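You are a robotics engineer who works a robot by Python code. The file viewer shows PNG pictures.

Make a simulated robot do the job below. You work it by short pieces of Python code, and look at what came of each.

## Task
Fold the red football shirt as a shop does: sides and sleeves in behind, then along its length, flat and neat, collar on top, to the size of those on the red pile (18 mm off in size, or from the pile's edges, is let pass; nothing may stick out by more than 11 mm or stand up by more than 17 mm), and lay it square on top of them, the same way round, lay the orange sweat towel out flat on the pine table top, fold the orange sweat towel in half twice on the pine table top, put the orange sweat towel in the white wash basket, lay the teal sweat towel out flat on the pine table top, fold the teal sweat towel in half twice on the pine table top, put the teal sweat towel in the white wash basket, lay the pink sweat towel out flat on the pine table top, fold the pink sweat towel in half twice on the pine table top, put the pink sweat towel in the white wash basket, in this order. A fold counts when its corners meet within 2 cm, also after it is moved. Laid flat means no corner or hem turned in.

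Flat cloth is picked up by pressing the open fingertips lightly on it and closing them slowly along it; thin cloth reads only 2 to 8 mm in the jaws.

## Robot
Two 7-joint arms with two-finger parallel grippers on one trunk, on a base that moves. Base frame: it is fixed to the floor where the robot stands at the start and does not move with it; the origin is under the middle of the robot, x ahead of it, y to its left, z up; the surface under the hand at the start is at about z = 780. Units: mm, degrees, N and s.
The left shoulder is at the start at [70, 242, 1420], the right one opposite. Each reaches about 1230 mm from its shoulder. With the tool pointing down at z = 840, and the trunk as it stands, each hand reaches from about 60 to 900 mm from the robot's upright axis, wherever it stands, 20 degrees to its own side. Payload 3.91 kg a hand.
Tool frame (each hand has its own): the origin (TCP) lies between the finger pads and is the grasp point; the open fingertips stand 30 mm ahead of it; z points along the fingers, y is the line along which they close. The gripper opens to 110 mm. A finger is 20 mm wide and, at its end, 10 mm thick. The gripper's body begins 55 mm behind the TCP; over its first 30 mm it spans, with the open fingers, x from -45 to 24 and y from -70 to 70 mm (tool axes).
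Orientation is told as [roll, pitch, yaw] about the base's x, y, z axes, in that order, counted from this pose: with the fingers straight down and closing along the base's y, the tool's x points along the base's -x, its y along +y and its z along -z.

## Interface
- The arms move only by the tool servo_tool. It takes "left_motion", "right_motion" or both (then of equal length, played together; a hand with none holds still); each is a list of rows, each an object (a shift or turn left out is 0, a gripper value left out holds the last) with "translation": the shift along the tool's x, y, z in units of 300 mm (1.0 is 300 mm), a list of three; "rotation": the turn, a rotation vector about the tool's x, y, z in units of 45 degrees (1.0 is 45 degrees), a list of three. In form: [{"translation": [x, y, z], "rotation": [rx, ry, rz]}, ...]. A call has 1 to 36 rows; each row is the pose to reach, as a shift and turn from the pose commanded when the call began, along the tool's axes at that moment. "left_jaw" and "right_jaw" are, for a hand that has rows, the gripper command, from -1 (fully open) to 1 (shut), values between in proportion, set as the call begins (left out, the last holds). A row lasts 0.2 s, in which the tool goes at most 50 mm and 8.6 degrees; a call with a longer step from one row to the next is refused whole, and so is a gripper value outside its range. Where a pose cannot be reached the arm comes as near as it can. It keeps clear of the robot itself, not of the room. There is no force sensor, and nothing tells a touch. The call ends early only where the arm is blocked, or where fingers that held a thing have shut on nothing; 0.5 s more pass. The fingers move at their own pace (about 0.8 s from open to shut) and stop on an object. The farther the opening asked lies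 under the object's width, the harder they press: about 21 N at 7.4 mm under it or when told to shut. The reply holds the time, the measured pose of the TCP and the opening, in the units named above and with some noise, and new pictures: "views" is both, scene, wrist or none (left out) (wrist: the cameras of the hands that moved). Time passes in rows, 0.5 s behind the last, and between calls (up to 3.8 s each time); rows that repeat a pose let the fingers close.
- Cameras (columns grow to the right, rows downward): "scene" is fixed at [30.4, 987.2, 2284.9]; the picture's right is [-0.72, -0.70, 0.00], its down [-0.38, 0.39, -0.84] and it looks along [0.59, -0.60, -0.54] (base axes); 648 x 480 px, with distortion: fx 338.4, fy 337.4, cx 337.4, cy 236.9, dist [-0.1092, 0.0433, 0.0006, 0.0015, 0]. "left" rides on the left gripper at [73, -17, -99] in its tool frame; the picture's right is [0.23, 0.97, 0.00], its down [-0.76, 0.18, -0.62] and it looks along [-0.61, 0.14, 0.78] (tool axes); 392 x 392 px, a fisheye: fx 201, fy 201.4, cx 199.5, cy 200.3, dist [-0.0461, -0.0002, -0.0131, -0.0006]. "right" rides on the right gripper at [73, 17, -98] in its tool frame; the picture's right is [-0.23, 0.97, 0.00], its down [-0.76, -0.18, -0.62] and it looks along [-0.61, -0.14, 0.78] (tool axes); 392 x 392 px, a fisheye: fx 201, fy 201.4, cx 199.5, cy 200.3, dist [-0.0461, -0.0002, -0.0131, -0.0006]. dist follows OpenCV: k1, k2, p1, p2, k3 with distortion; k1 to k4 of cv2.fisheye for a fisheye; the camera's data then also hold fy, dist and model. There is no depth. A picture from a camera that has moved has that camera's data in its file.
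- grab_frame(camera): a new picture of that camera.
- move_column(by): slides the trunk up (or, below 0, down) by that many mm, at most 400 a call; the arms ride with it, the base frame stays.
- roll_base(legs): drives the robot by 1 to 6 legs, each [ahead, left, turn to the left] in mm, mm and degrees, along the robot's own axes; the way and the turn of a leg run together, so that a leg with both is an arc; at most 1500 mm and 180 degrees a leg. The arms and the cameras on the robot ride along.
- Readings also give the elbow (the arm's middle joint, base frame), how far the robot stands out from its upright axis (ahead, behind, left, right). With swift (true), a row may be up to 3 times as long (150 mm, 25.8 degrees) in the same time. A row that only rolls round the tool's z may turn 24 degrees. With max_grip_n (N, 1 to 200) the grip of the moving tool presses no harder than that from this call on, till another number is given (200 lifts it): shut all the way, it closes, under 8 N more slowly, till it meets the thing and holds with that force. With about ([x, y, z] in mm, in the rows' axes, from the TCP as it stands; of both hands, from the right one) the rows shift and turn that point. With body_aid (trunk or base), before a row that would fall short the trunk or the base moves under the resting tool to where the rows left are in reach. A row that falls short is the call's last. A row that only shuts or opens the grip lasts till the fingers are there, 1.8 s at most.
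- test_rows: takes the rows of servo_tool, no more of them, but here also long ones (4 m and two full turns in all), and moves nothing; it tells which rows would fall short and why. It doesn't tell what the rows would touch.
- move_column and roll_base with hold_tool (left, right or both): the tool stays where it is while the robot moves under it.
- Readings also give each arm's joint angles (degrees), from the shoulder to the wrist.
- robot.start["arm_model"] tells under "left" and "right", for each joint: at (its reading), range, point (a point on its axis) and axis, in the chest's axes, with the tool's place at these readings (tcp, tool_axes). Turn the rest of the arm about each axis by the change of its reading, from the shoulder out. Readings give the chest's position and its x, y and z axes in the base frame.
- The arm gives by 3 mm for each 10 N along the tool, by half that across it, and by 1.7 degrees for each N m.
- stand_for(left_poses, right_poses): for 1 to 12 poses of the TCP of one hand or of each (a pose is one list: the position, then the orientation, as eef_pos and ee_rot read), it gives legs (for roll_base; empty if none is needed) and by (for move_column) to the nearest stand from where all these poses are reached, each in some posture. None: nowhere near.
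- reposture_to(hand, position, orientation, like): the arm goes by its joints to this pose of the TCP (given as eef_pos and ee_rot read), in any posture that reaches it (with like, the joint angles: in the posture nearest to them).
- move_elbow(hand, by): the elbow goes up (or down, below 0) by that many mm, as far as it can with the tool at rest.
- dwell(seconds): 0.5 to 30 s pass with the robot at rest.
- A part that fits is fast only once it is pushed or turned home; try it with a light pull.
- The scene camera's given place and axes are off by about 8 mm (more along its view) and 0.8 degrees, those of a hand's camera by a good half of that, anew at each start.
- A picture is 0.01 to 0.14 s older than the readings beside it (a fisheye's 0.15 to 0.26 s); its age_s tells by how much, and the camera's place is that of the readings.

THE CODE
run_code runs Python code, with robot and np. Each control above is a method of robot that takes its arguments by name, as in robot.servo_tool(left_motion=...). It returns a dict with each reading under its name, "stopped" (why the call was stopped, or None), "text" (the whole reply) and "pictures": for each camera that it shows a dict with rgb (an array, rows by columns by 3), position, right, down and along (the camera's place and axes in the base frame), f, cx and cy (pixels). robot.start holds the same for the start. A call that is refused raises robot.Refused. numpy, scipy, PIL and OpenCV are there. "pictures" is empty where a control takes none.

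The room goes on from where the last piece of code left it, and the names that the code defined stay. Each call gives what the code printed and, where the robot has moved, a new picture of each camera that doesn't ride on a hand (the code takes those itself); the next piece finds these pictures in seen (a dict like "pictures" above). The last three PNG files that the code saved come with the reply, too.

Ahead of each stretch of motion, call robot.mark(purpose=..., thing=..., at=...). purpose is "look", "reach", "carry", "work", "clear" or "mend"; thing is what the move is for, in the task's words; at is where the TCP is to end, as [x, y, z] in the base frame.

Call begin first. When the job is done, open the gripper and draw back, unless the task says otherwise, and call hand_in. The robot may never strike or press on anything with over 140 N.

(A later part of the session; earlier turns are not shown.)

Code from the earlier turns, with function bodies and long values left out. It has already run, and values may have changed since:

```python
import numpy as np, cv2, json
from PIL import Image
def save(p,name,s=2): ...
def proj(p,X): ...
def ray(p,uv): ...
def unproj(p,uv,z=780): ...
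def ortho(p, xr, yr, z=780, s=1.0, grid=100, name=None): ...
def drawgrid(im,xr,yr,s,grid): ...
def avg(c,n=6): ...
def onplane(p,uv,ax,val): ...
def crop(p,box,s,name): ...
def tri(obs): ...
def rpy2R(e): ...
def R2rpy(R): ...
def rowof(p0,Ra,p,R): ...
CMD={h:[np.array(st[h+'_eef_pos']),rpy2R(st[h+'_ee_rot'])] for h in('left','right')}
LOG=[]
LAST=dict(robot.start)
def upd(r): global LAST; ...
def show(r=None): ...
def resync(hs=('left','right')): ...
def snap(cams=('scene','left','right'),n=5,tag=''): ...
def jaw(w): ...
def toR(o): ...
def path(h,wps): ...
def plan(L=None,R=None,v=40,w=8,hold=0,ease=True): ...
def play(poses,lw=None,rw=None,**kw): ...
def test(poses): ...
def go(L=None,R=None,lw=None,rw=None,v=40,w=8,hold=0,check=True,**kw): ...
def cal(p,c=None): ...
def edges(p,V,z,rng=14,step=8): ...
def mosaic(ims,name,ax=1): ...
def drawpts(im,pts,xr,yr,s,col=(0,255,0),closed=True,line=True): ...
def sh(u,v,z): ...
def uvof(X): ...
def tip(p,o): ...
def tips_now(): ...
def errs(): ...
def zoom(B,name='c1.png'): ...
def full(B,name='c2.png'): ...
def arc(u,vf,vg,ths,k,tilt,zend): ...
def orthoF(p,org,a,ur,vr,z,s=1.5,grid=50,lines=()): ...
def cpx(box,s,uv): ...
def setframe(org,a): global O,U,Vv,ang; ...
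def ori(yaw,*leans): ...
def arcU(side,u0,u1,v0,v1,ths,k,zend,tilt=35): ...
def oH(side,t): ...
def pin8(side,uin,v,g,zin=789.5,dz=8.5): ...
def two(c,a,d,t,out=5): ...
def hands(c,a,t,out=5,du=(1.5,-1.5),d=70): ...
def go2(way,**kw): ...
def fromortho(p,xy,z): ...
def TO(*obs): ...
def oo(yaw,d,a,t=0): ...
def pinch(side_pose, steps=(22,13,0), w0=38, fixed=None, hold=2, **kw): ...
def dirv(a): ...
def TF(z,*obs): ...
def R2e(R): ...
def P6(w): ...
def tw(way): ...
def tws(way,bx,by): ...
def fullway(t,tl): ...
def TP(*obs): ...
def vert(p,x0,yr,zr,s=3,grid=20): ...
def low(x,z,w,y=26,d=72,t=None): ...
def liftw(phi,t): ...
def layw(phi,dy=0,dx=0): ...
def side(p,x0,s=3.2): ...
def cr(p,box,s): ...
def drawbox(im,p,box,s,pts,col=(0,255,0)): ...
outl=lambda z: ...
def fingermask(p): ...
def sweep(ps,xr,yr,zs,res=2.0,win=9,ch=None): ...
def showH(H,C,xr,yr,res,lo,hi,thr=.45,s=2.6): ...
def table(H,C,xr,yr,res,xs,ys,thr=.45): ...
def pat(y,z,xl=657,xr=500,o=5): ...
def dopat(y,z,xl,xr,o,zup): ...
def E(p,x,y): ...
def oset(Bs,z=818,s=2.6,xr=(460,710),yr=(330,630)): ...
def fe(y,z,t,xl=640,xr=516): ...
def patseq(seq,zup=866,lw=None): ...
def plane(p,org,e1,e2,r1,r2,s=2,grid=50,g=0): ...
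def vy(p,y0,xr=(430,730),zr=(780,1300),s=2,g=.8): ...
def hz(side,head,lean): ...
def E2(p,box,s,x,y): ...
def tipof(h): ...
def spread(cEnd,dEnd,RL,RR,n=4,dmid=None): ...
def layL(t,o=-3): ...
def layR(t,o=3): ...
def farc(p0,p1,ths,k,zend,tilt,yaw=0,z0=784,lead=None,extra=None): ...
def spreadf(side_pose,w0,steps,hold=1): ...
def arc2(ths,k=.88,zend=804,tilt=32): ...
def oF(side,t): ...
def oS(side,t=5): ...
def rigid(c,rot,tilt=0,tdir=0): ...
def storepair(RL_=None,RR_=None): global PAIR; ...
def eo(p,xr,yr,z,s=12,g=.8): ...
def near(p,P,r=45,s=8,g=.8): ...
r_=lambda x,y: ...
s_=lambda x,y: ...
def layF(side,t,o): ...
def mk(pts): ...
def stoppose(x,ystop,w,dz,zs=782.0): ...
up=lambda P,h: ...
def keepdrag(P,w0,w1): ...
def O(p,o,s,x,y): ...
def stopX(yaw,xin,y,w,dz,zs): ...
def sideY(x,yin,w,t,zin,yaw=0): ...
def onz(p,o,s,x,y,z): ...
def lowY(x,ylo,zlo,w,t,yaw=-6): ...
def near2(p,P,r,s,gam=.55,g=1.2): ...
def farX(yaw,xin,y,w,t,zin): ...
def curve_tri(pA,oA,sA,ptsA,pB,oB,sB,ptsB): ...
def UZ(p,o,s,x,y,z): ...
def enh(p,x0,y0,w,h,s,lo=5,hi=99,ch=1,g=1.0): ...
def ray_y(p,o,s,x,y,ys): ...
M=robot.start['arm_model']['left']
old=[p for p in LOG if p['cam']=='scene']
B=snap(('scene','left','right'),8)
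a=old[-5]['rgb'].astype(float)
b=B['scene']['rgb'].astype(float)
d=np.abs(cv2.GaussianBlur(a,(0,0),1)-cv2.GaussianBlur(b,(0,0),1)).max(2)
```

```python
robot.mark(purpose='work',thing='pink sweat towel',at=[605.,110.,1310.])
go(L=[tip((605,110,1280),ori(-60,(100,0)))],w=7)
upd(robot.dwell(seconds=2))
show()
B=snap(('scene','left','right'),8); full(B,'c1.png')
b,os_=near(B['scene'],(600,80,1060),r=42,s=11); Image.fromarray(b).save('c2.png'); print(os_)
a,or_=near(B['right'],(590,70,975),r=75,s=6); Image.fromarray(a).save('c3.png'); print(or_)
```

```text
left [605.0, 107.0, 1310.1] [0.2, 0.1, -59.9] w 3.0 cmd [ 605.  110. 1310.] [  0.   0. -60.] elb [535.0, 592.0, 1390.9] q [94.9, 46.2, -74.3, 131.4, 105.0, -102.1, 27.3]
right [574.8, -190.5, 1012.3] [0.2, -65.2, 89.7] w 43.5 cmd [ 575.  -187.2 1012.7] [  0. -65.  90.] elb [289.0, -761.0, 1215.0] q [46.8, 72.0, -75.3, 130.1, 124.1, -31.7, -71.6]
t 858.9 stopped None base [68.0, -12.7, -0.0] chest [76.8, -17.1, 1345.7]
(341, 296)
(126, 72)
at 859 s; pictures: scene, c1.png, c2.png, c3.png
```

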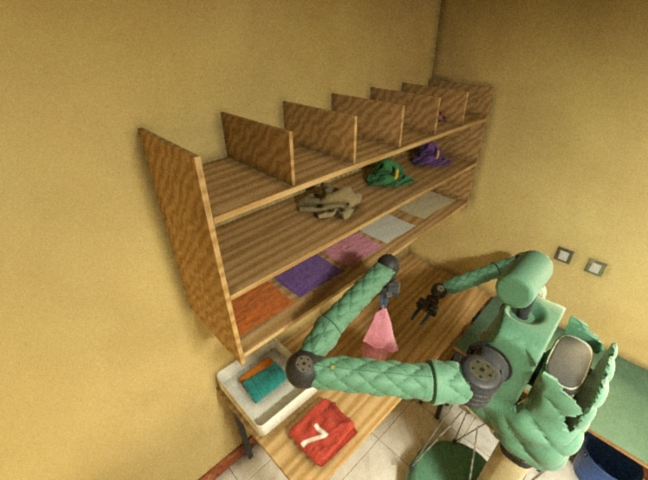

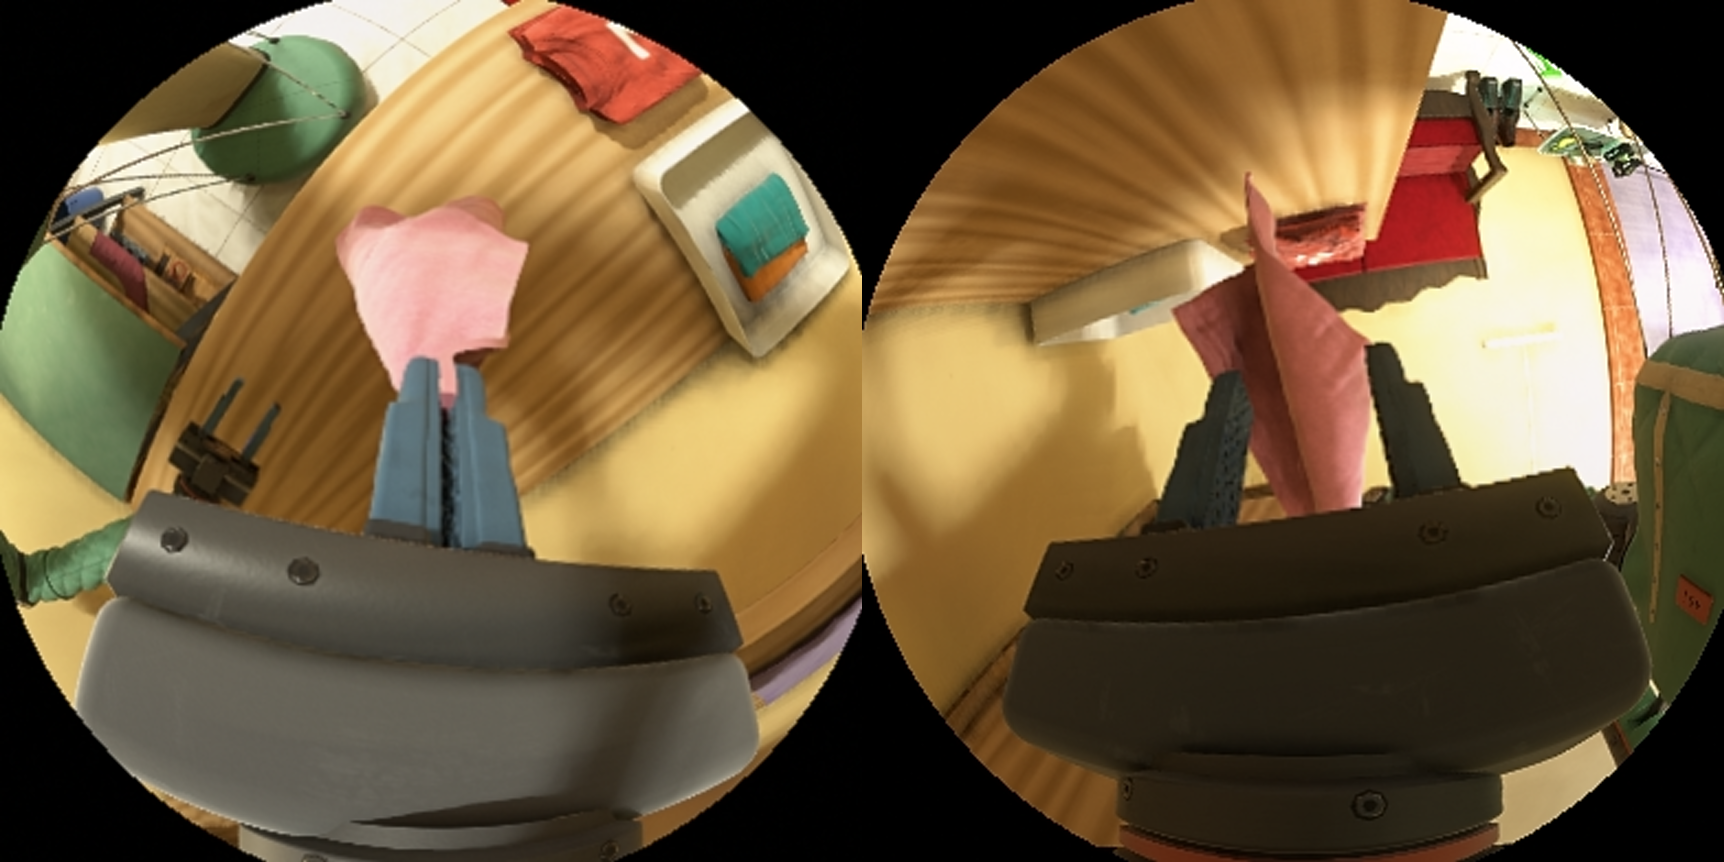

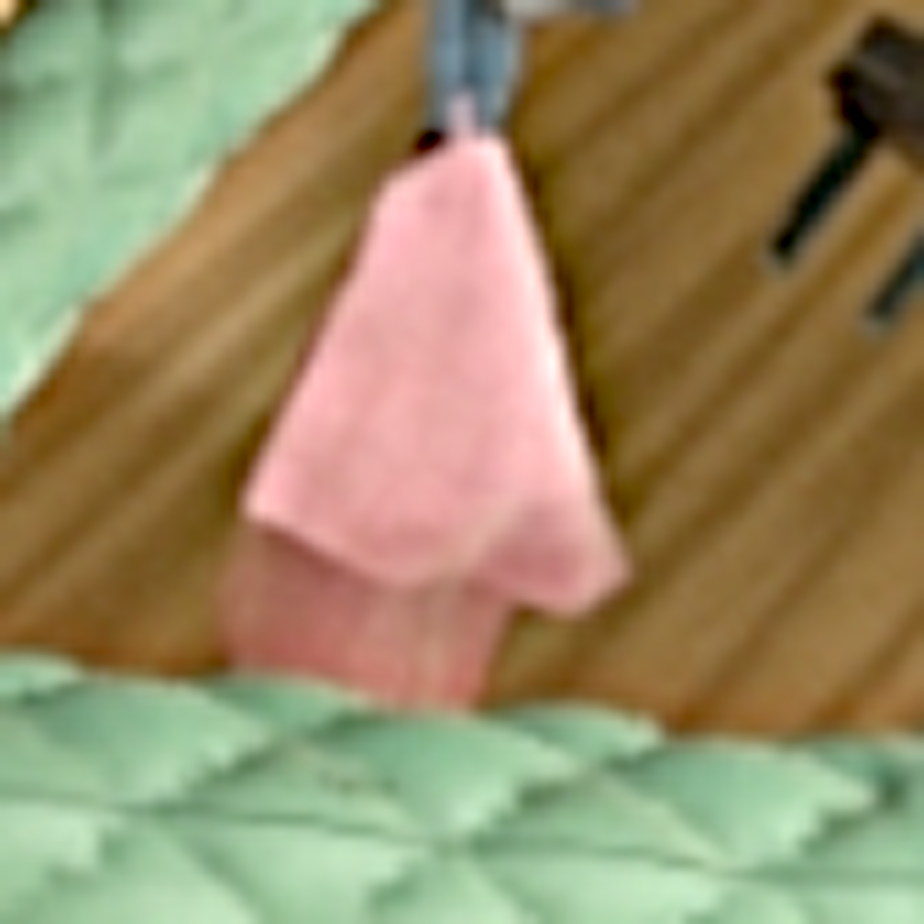

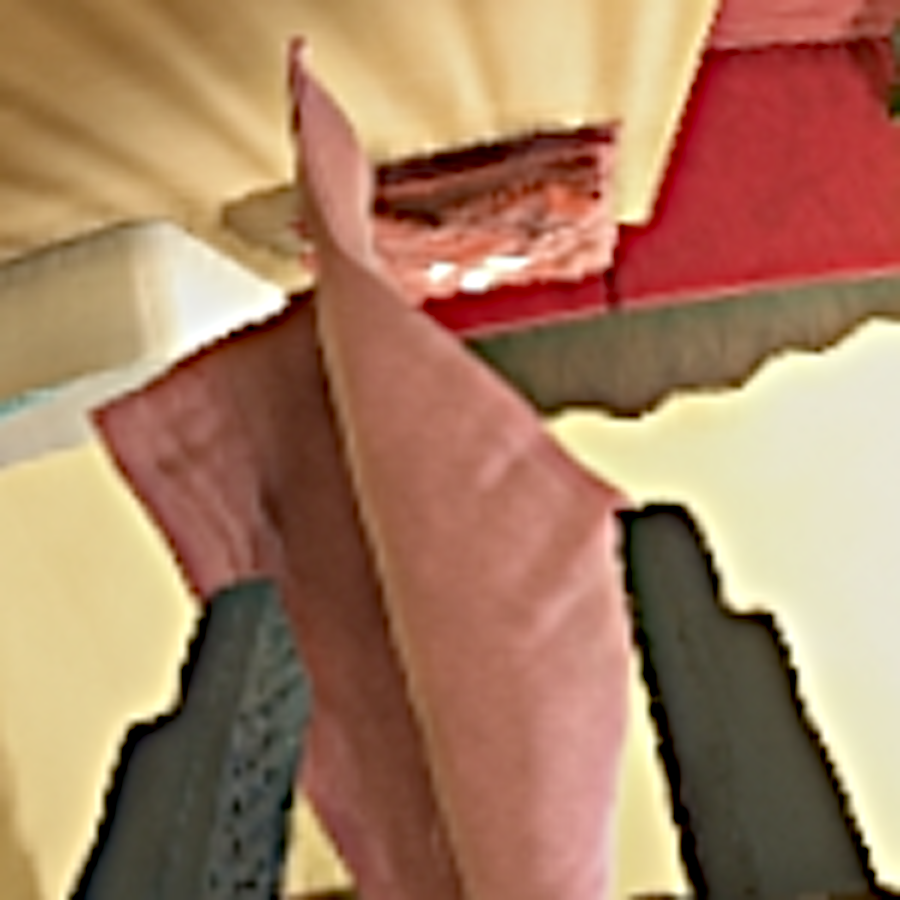

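```python
H=tipof('left')
l,ol=near(B['left'],(600,100,1000),r=60,s=8); Image.fromarray(l).save('c1.png'); print(ol)
X,e=TP(O(B['right'],or_,6,92,412),O(B['scene'],os_,11,218,605)); print(X,e,np.linalg.norm(X-H))
pr=cal(B['right']); o=np.array(pr['position'])
im=l.copy()
for q,col in [((92,412),(0,255,0)),((200,345),(0,255,255)),((300,295),(255,255,0)),((150,510),(0,0,255))]:
    d=ray(pr,np.array([(np.array(q,float)+np.array(or_)*6+.5)/6-.5]))[0]
    for y in range(50,201,25):
        X=o+d*(y-o[1])/d[1]; uv=(proj(cal(B['left']),X[None])[0]+.5-np.array(ol))*8
        cv2.circle(im,tuple(uv.astype(int).tolist()),3,col,-1); cv2.putText(im,str(y),tuple((uv+4).astype(int).tolist()),0,.45,col,1)
        if y in(100,125,150,175): print(q,X.round(),np.linalg.norm(X-H).round(),((proj(cal(B['scene']),X[None])[0]+.5-np.array(os_))*11).round())
Image.fromarray(im).save('c1.png')
```

```text
(135, 45)
[712.4 108.5 919.2] 3.9 376.44873488962605
(92, 412) [720. 100. 927.] 372.0 [207. 548.]
(92, 412) [730. 125. 923.] 378.0 [154. 573.]
(92, 412) [740. 150. 919.] 387.0 [100. 598.]
(92, 412) [749. 175. 916.] 397.0 [ 46. 624.]
(200, 345) [674. 100. 913.] 373.0 [283. 625.]
(200, 345) [681. 125. 909.] 379.0 [234. 655.]
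(200, 345) [688. 150. 904.] 387.0 [185. 685.]
(200, 345) [695. 175. 900.] 396.0 [135. 716.]
(300, 295) [635. 100. 904.] 377.0 [350. 687.]
(300, 295) [639. 125. 899.] 383.0 [305. 722.]
(300, 295) [644. 150. 894.] 390.0 [260. 757.]
(300, 295) [649. 175. 889.] 398.0 [214. 792.]
(150, 510) [705. 100. 968.] 328.0 [236. 506.]
(150, 510) [714. 125. 967.] 332.0 [184. 529.]
(150, 510) [723. 150. 966.] 338.0 [131. 552.]
(150, 510) [732. 175. 965.] 346.0 [ 78. 575.]
at 859 s; pictures: c1.png
```

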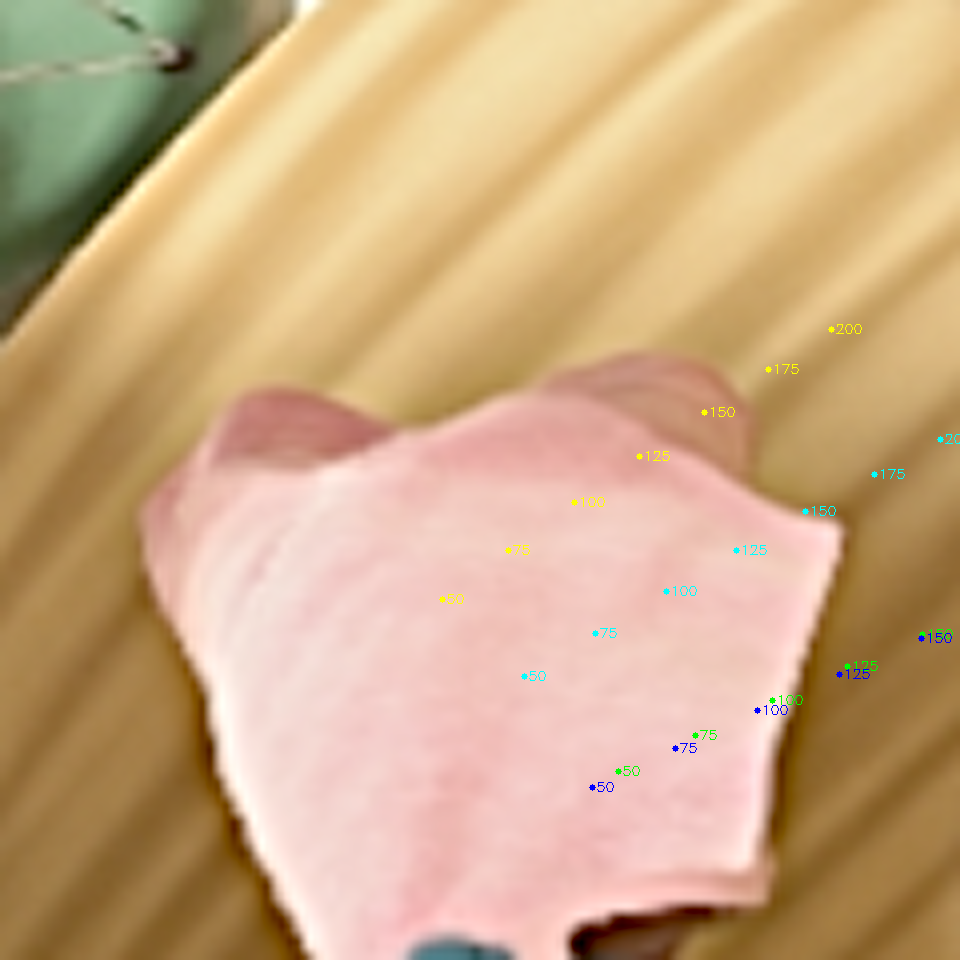

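```python
robot.mark(purpose='work',thing='pink sweat towel',at=[590.,110.,1320.])
go(L=[tip((590,110,1290),ori(-110,(90,8)))],w=6)
upd(robot.dwell(seconds=2))
show()
B=snap(('scene','left','right'),8)
l,ol=near(B['left'],(600,100,1000),r=60,s=8); Image.fromarray(l).save('c1.png'); print(ol)
b,os_=near(B['scene'],(600,60,1040),r=42,s=11); Image.fromarray(b).save('c2.png'); print(os_)
a,or_=near(B['right'],(600,40,955),r=65,s=7); Image.fromarray(a).save('c3.png'); print(or_)
```

```text
left [590.2, 111.2, 1319.9] [2.9, -7.3, -109.9] w 3.0 cmd [ 590.   114.2 1319.7] [   2.8   -7.5 -110.2] elb [517.0, 613.0, 1363.0] q [90.4, 49.1, -67.4, 133.6, 106.2, -98.2, -22.9]
right [574.7, -190.4, 1012.3] [0.2, -65.2, 89.7] w 43.5 cmd [ 575.  -187.2 1012.7] [  0. -65.  90.] elb [289.0, -761.0, 1216.0] q [46.8, 72.0, -75.3, 130.0, 124.1, -31.7, -71.7]
t 863.6 stopped None base [68.0, -12.7, -0.0] chest [76.6, -16.8, 1345.9]
(142, 28)
(343, 296)
(127, 73)
at 864 s; pictures: scene, c1.png, c2.png, c3.png
```

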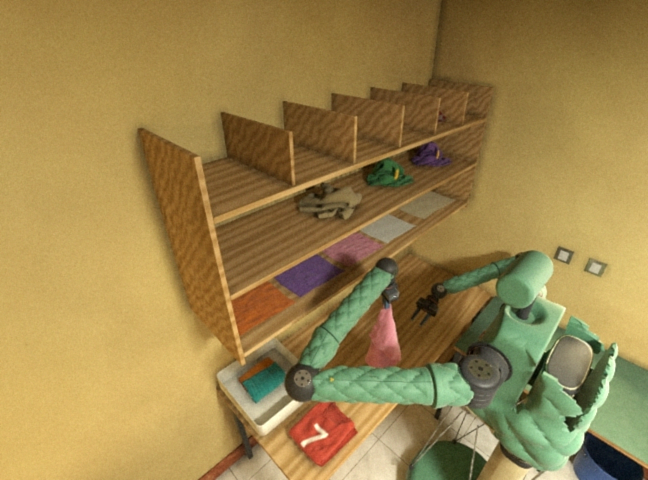

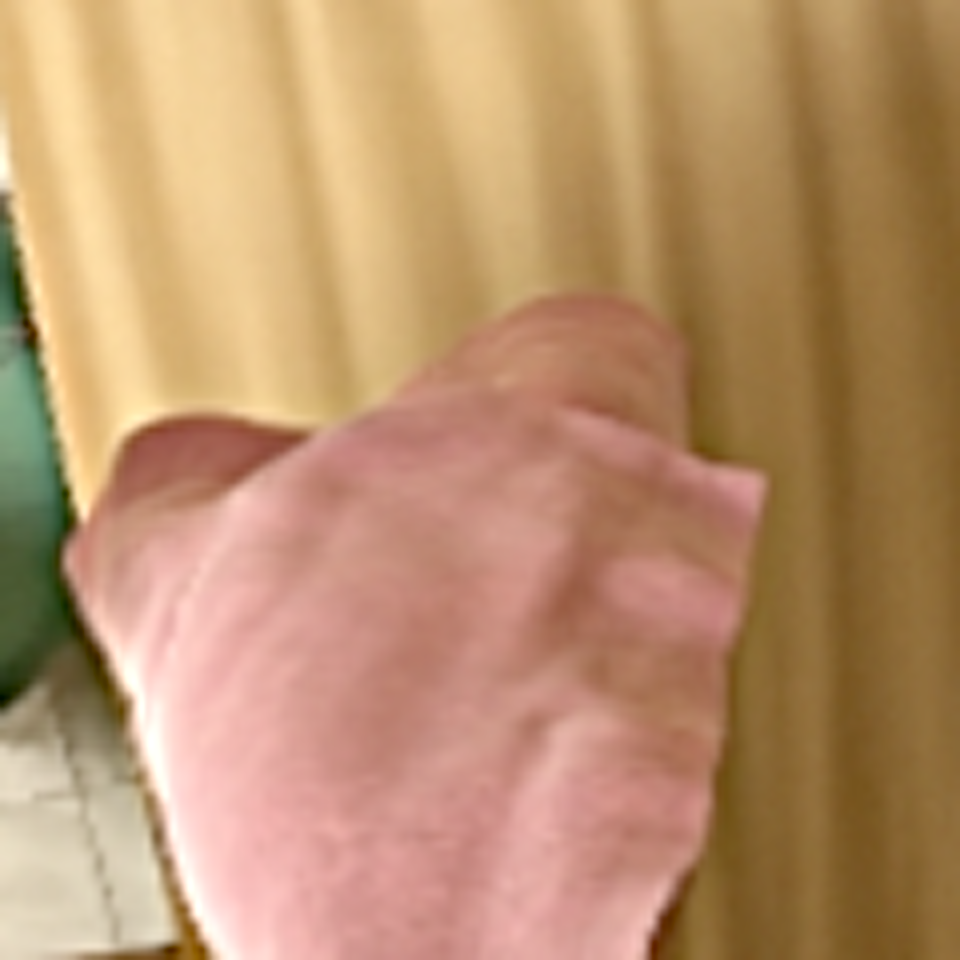

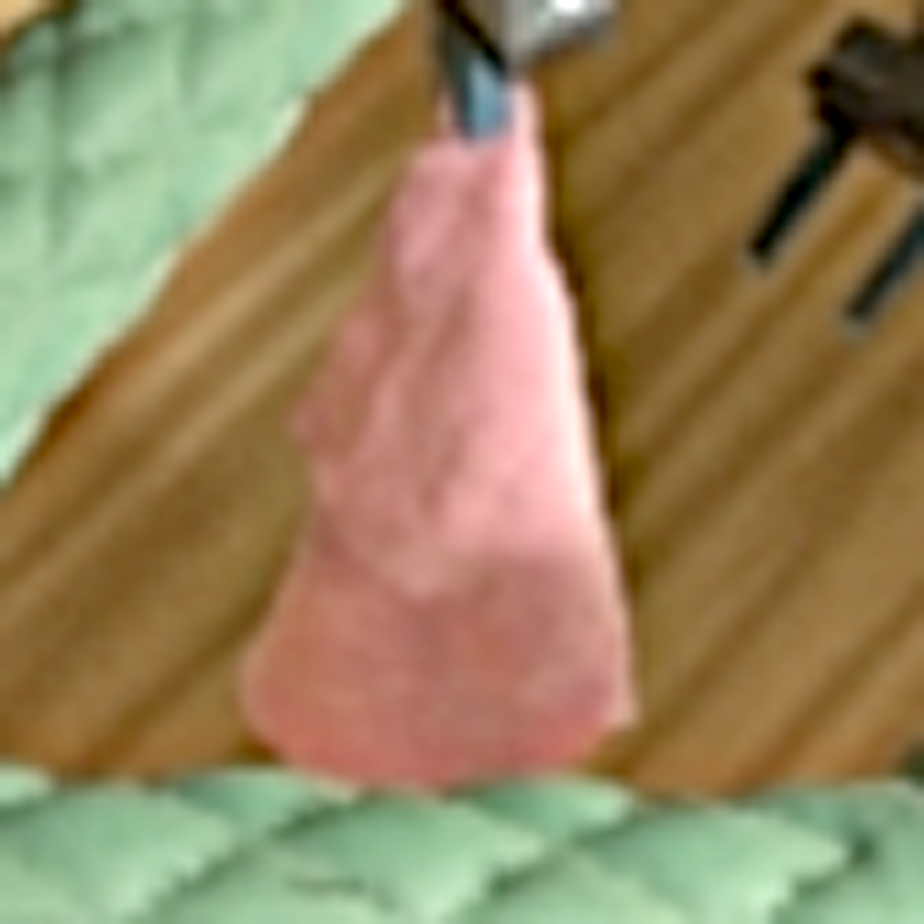

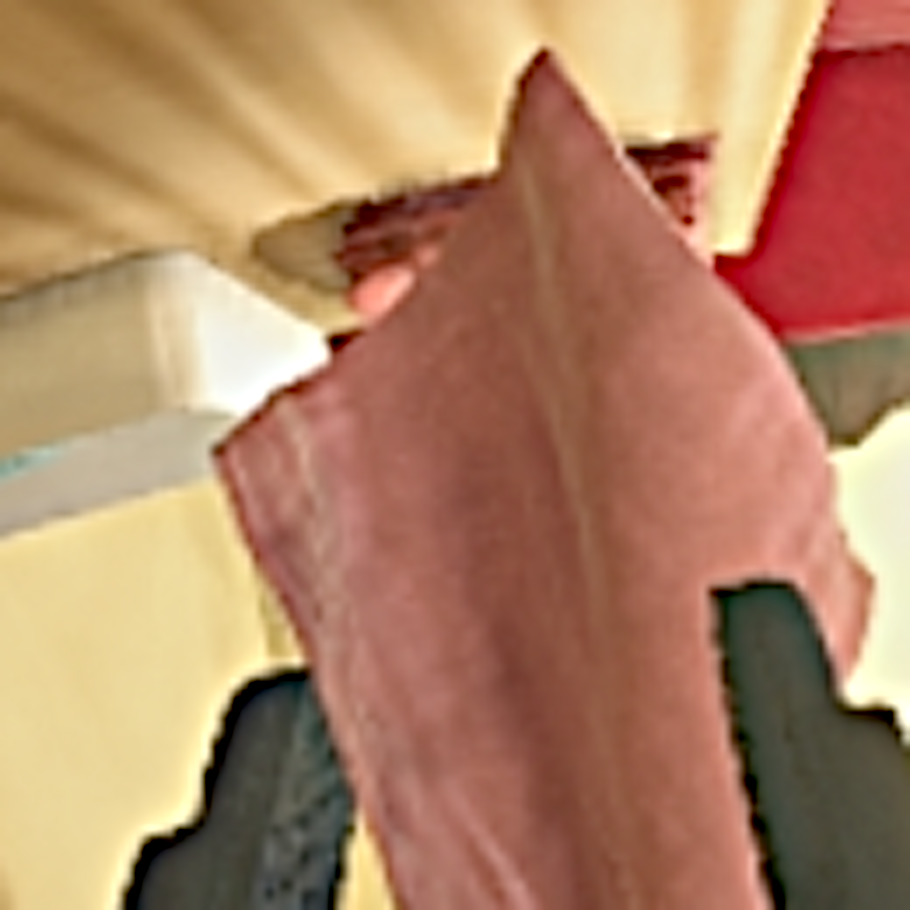

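```python
H=tipof('left'); B1=B; or1=or_
pr=cal(B['right']); o=np.array(pr['position'])
d=ray(pr,np.array([(np.array((215,455),float)+np.array(or_)*7+.5)/7-.5]))[0]
for y in range(-25,126,25):
    X=o+d*(y-o[1])/d[1]; print(X.round(),np.linalg.norm(X-H).round(),((proj(cal(B['scene']),X[None])[0]+.5-np.array(os_))*11).round(),((proj(cal(B['left']),X[None])[0]+.5-np.array(ol))*8).round())
print(TP(O(B['left'],ol,8,765,475),O(B['scene'],os_,11,293,425)))
```

```text
[645. -25. 948.] 372.0 [490. 453.] [669. 811.]
[652.   0. 945.] 368.0 [444. 480.] [687. 735.]
[659.  25. 941.] 366.0 [396. 507.] [705. 657.]
[667.  50. 938.] 366.0 [348. 535.] [724. 578.]
[674.  75. 934.] 367.0 [300. 562.] [742. 499.]
[681. 100. 931.] 371.0 [250. 590.] [760. 420.]
[689. 125. 927.] 376.0 [201. 618.] [778. 342.]
(array([ 656. ,  116.1, 1074.3]), np.float64(0.6))
at 864 s; pictures: none, as the robot has not moved
```

```python
robot.mark(purpose='reach',thing='pink sweat towel',at=[657.,15.,955.])
go(R=[tip((660,-75,972),hz('right',98,70))],rw=40,v=40)
show()
B=snap(('scene','left','right'),8)
a,or_=near(B['right'],(657,20,942),r=70,s=6); Image.fromarray(a).save('c3.png'); print(or_)
a,or1=near(B1['right'],(650,20,960),r=35,s=13); Image.fromarray(a).save('c2.png'); print(or1)
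```

```text
left [590.0, 112.1, 1319.5] [2.9, -7.3, -110.0] w 3.0 cmd [ 590.   114.2 1319.7] [   2.8   -7.5 -110.2] elb [517.0, 613.0, 1364.0] q [90.5, 49.1, -67.4, 133.7, 106.3, -98.2, -22.7]
right [663.7, -105.3, 981.6] [-0.3, -70.3, 98.3] w 39.7 cmd [ 663.9 -102.9  982.3] [  0. -70.  98.] elb [395.0, -685.0, 1135.0] q [49.1, 55.8, -74.6, 115.6, 129.6, -40.0, -78.3]
t 865.5 stopped None base [67.9, -12.7, -0.0] chest [78.1, -15.7, 1345.2]
(122, 64)
(128, 111)
at 866 s; pictures: scene, c3.png, c2.png
```

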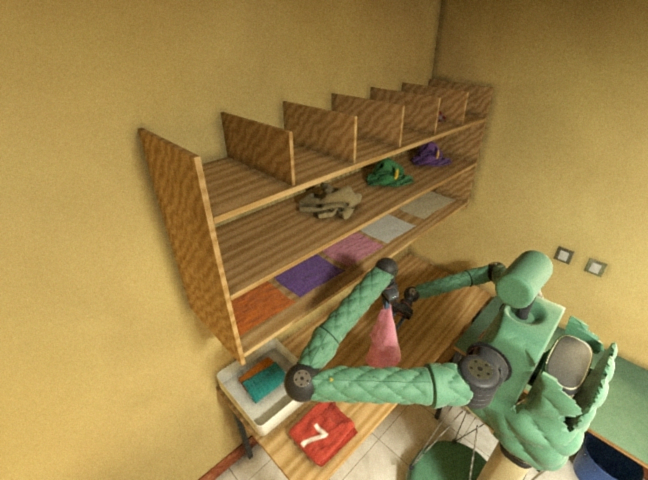

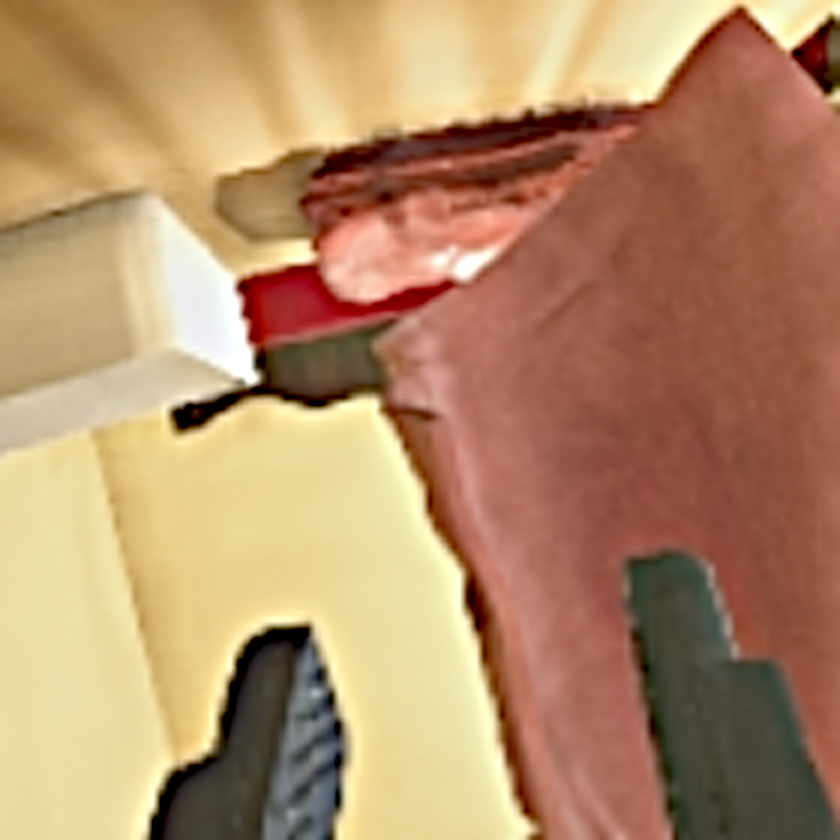

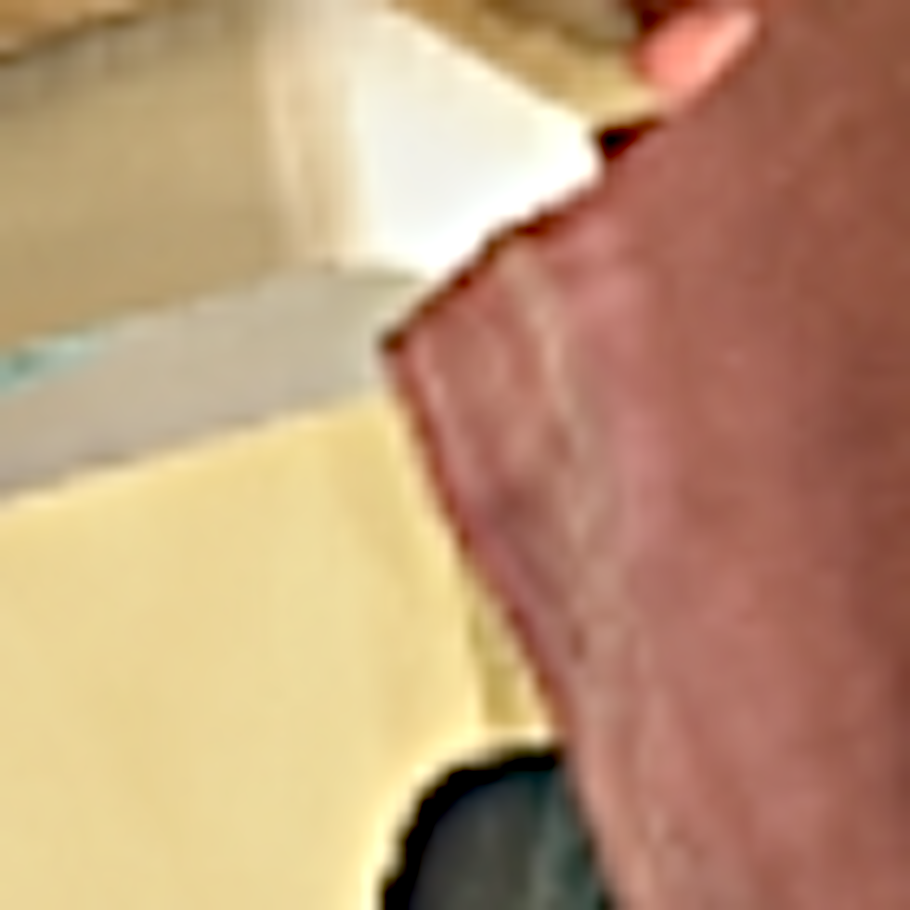

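```python
B=snap(('scene','left','right'),10)
a,or_=near(B['right'],(657,20,965),r=40,s=12,g=1.5); Image.fromarray(a).save('c3.png'); print(or_)
a2,o6=near(B['right'],(657,20,942),r=70,s=6)
for q in [(440,415),(385,405),(378,345)]:
    X,e=TP(O(B['right'],o6,6,*q),O(B1['right'],or1,13,388,345)); print(q,X,e,np.linalg.norm(X-tipof('left')))
```

```text
(156, 112)
(440, 415) [654.3  10.4 941.2] 0.9 368.3966476503281
(385, 405) [664.8  46.4 935.8] 1.1 367.55630861134733
(378, 345) [664.3  46.7 928.6] 6.1 374.3492219839651
at 868 s; pictures: c3.png
```

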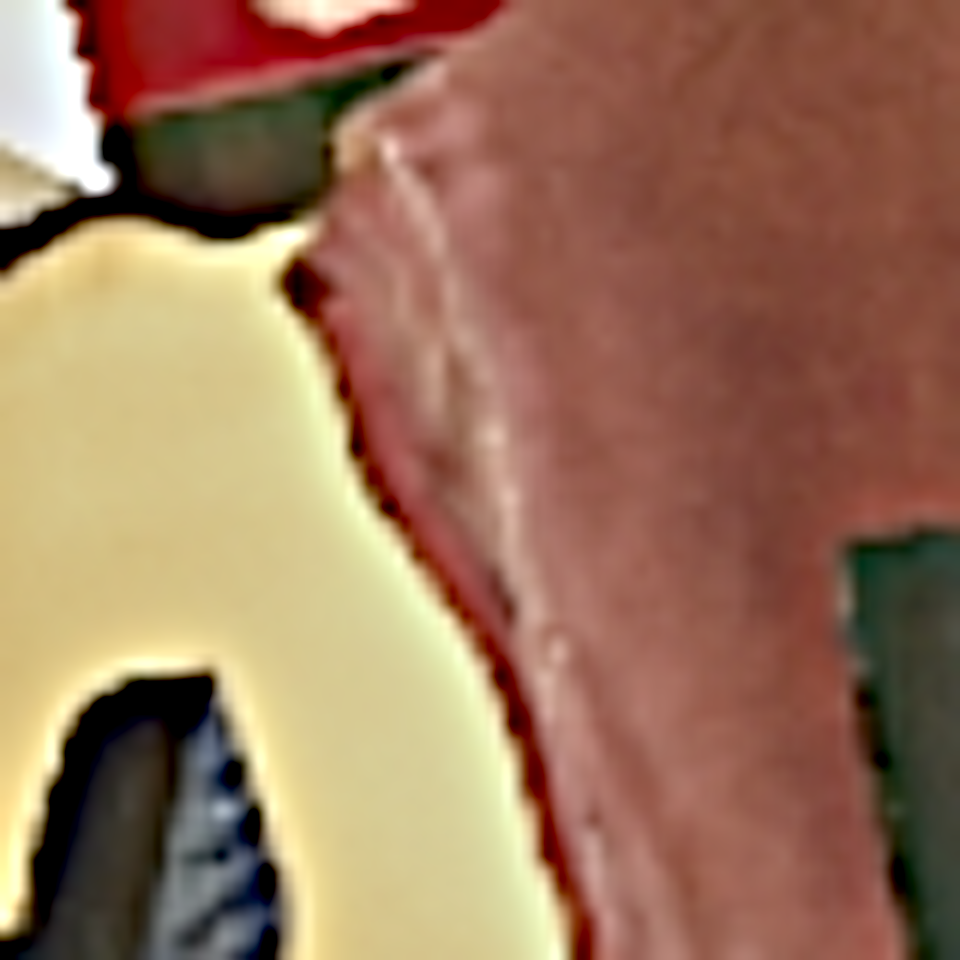

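```python
ims=[]
for i in range(4):
    upd(robot.dwell(seconds=0.7))
    B=snap(('right',),4); a,or_=near(B['right'],(657,20,965),r=35,s=6,g=1.5); ims.append(a)
mosaic(ims,'c1.png')
B=snap(('scene','left','right'),10)
a,or_=near(B['right'],(657,20,965),r=40,s=12,g=1.5); Image.fromarray(a).save('c3.png'); print(or_)
l,ol=near(B['left'],(620,60,1000),r=60,s=8); Image.fromarray(l).save('c2.png'); print(ol)
```

```text
(156, 112)
(154, 45)
at 871 s; pictures: scene, c1.png, c3.png, c2.png
```

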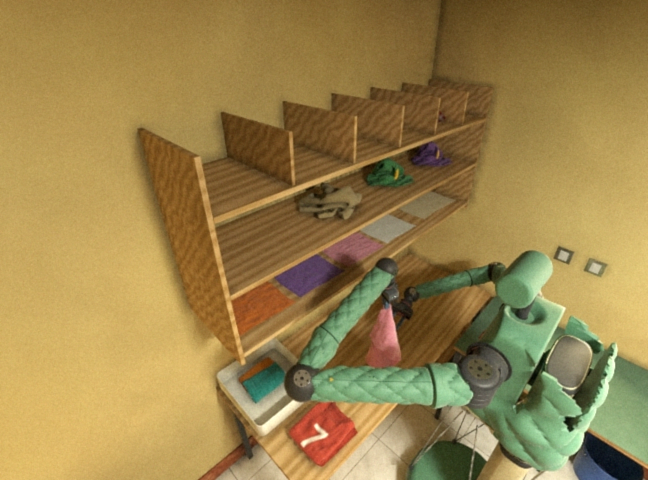

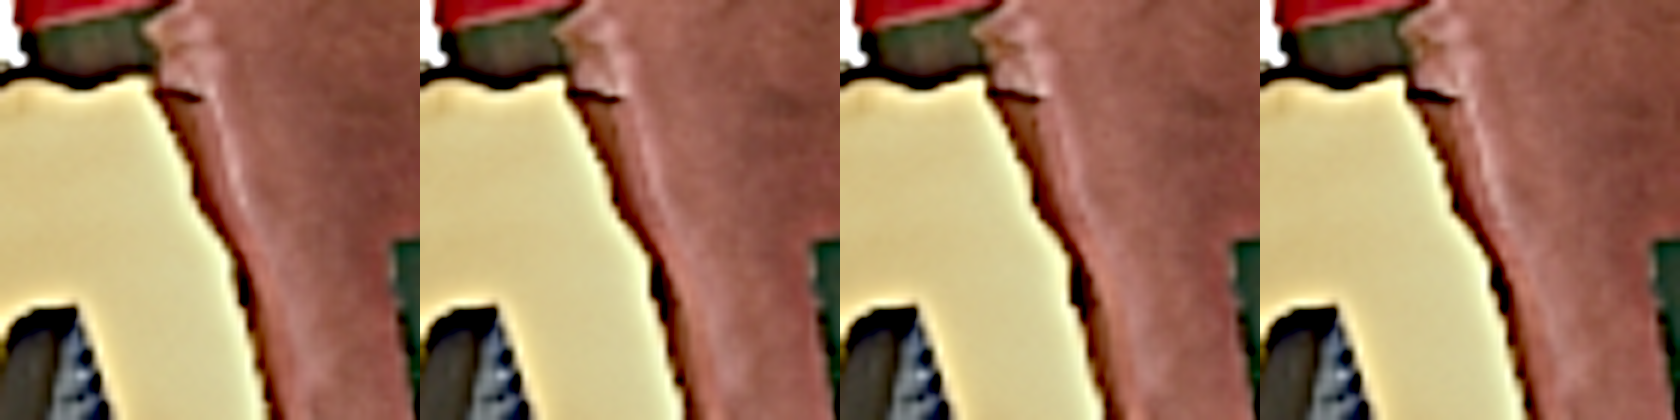

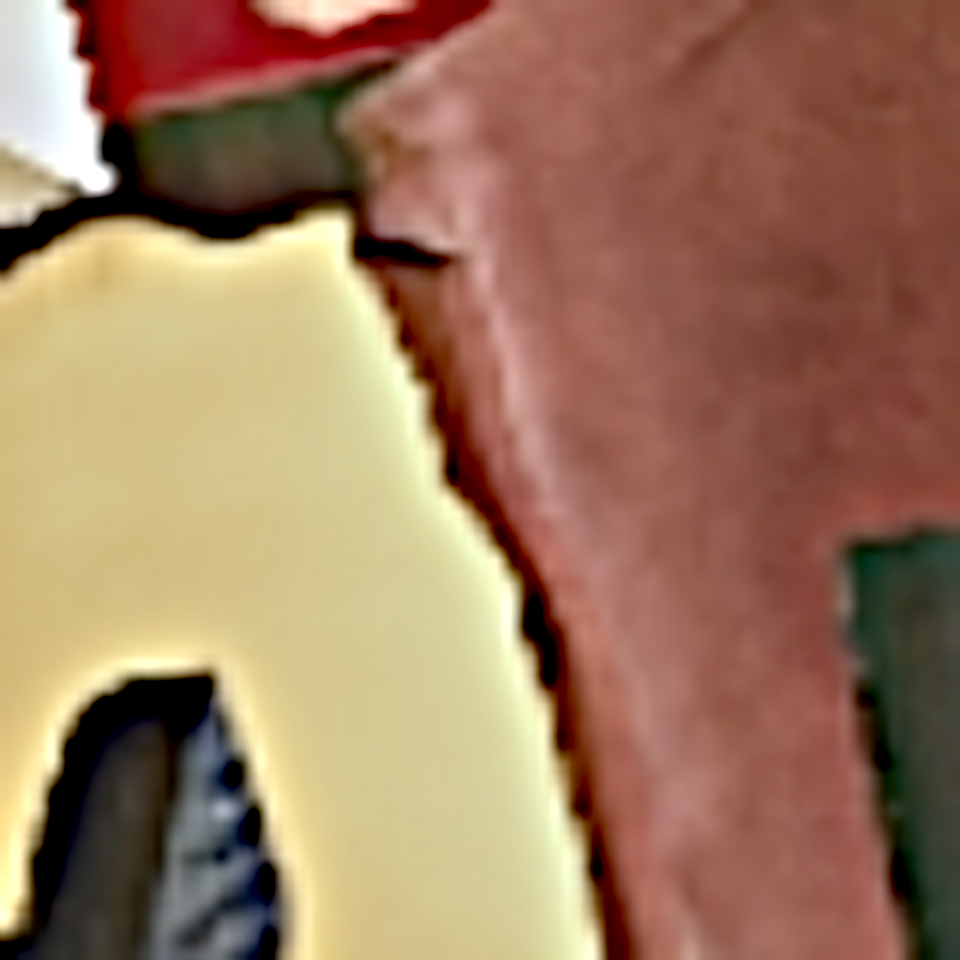

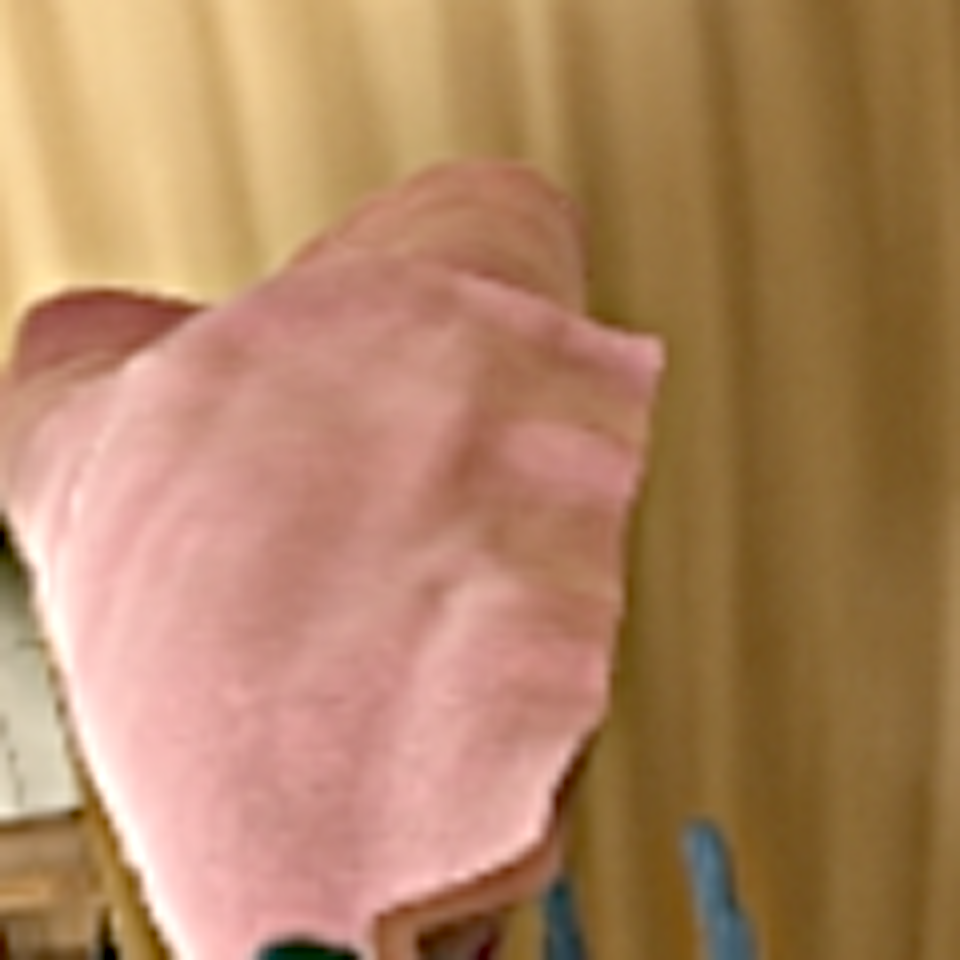

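```python
ims=[]; SS=[]
for dt in (0,.5,.6,.9):
    if dt: upd(robot.dwell(seconds=dt))
    B=snap(('right',),4); SS.append(B['right']); a,o7=near(B['right'],(657,20,965),r=35,s=6,g=1.5); ims.append(a); print(LAST['time'] if 'time' in LAST else '')
mosaic(ims,'c1.png')
```

```text
at 873 s; pictures: scene, c1.png
```

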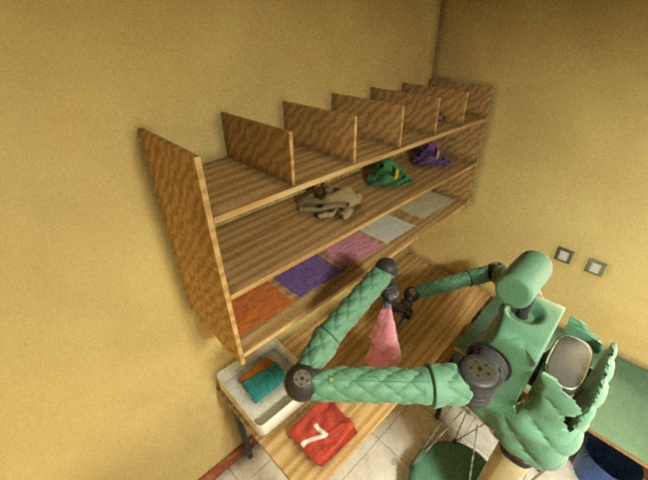

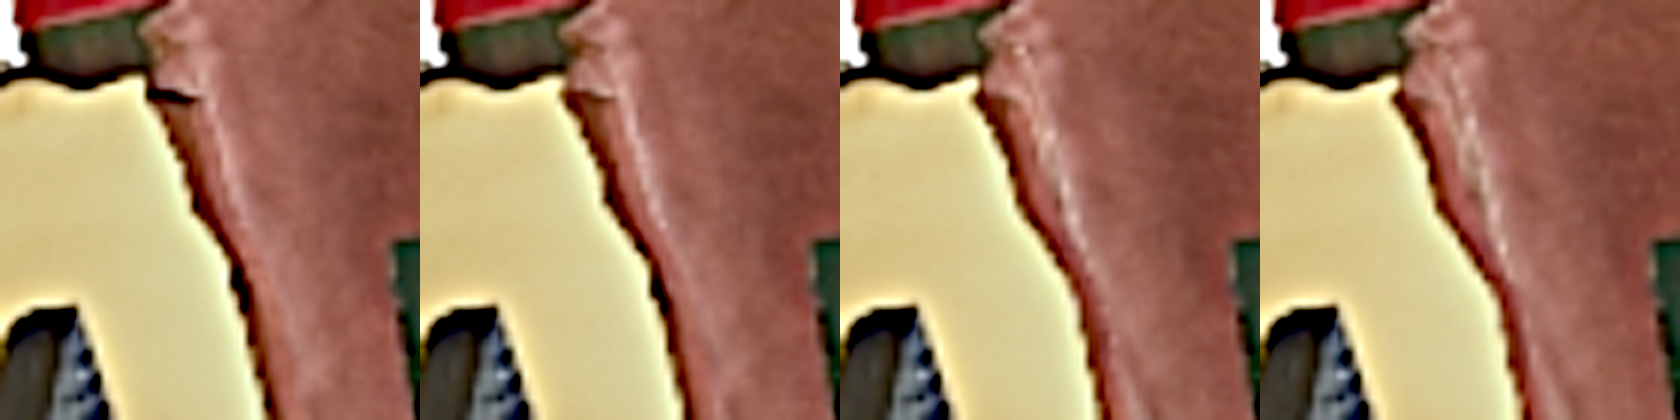

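```python
B=snap(('scene','left','right'),10)
a,or_=near(B['right'],(657,20,965),r=40,s=12,g=1.5); Image.fromarray(a).save('c3.png'); print(or_)
for q in [(150,100),(170,100),(195,100)]:
    print(q,TP(O(SS[2],o7,6,*q),O(B1['right'],or1,13,388,345)))
print('kink',TP(O(SS[2],o7,6,143,35),O(B1['right'],or1,13,505,240)))
print('low',TP(O(B1['right'],(127,73),7,545,48),O(SS[2],(122,64),6,740,8)))
print(np.array(cal(B['right'])['position']),np.array(cal(B1['right'])['position']))
```

```text
(156, 112)
(150, 100) (array([665.2,  46.2, 937.3]), np.float64(0.0))
(170, 100) (array([661. ,  32.2, 939. ]), np.float64(0.2))
(195, 100) (array([656.3,  16.5, 940.8]), np.float64(0.5))
kink (array([663.3, 121.7, 914.4]), np.float64(0.4))
low (array([555.9,  52.8, 842.6]), np.float64(0.4))
[ 664.22175707 -234.02300188  946.63654703] [ 557.20567241 -320.4479823   988.33028115]
at 873 s; pictures: c3.png
```

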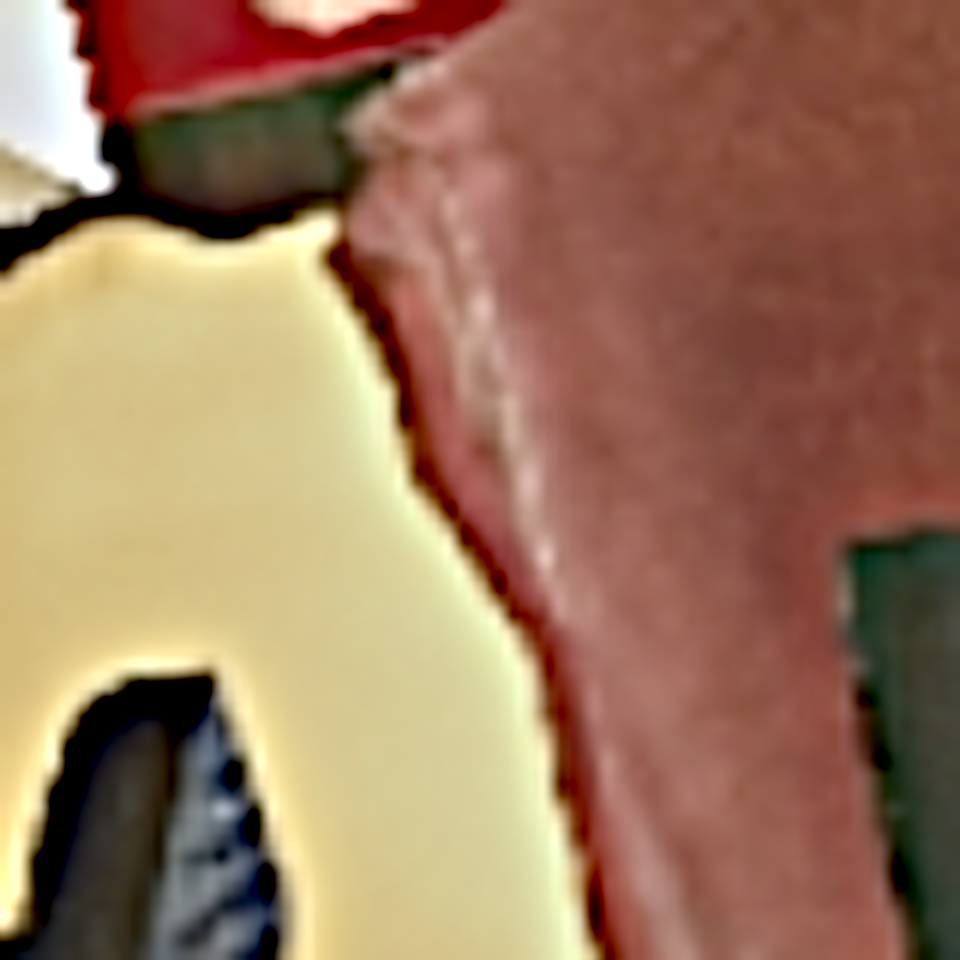

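```python
B2=B; or2=or_
go(R=[tip((662,-8,950),hz('right',92,79))],v=35)
show()
B=snap(('scene','left','right'),10)
a,or_=near(B['right'],(662,35,950),r=45,s=10,g=1.5); Image.fromarray(a).save('c3.png'); print(or_)
print((proj(cal(B['right']),np.array([[662,15,941],[662,35,939],[664,50,937]]))+.5-or_)*10)
```

```text
left [590.2, 112.5, 1319.8] [2.9, -7.4, -110.0] w 3.0 cmd [ 590.   114.2 1319.7] [   2.8   -7.5 -110.2] elb [518.0, 613.0, 1364.0] q [90.4, 49.1, -67.4, 133.7, 106.2, -98.2, -22.7]
right [662.7, -39.4, 955.4] [-0.3, -79.0, 92.5] w 39.7 cmd [663.  -37.4 955.7] [  0. -79.  92.] elb [397.0, -644.0, 1070.0] q [41.4, 49.2, -71.4, 113.7, 132.7, -31.0, -83.6]
t 873.9 stopped None base [68.0, -12.7, -0.0] chest [77.9, -15.3, 1346.1]
(154, 110)
[[441.5915401  424.51158643]
 [440.99606061 359.44323884]
 [421.06017315 317.77942778]]
at 874 s; pictures: scene, c3.png
```

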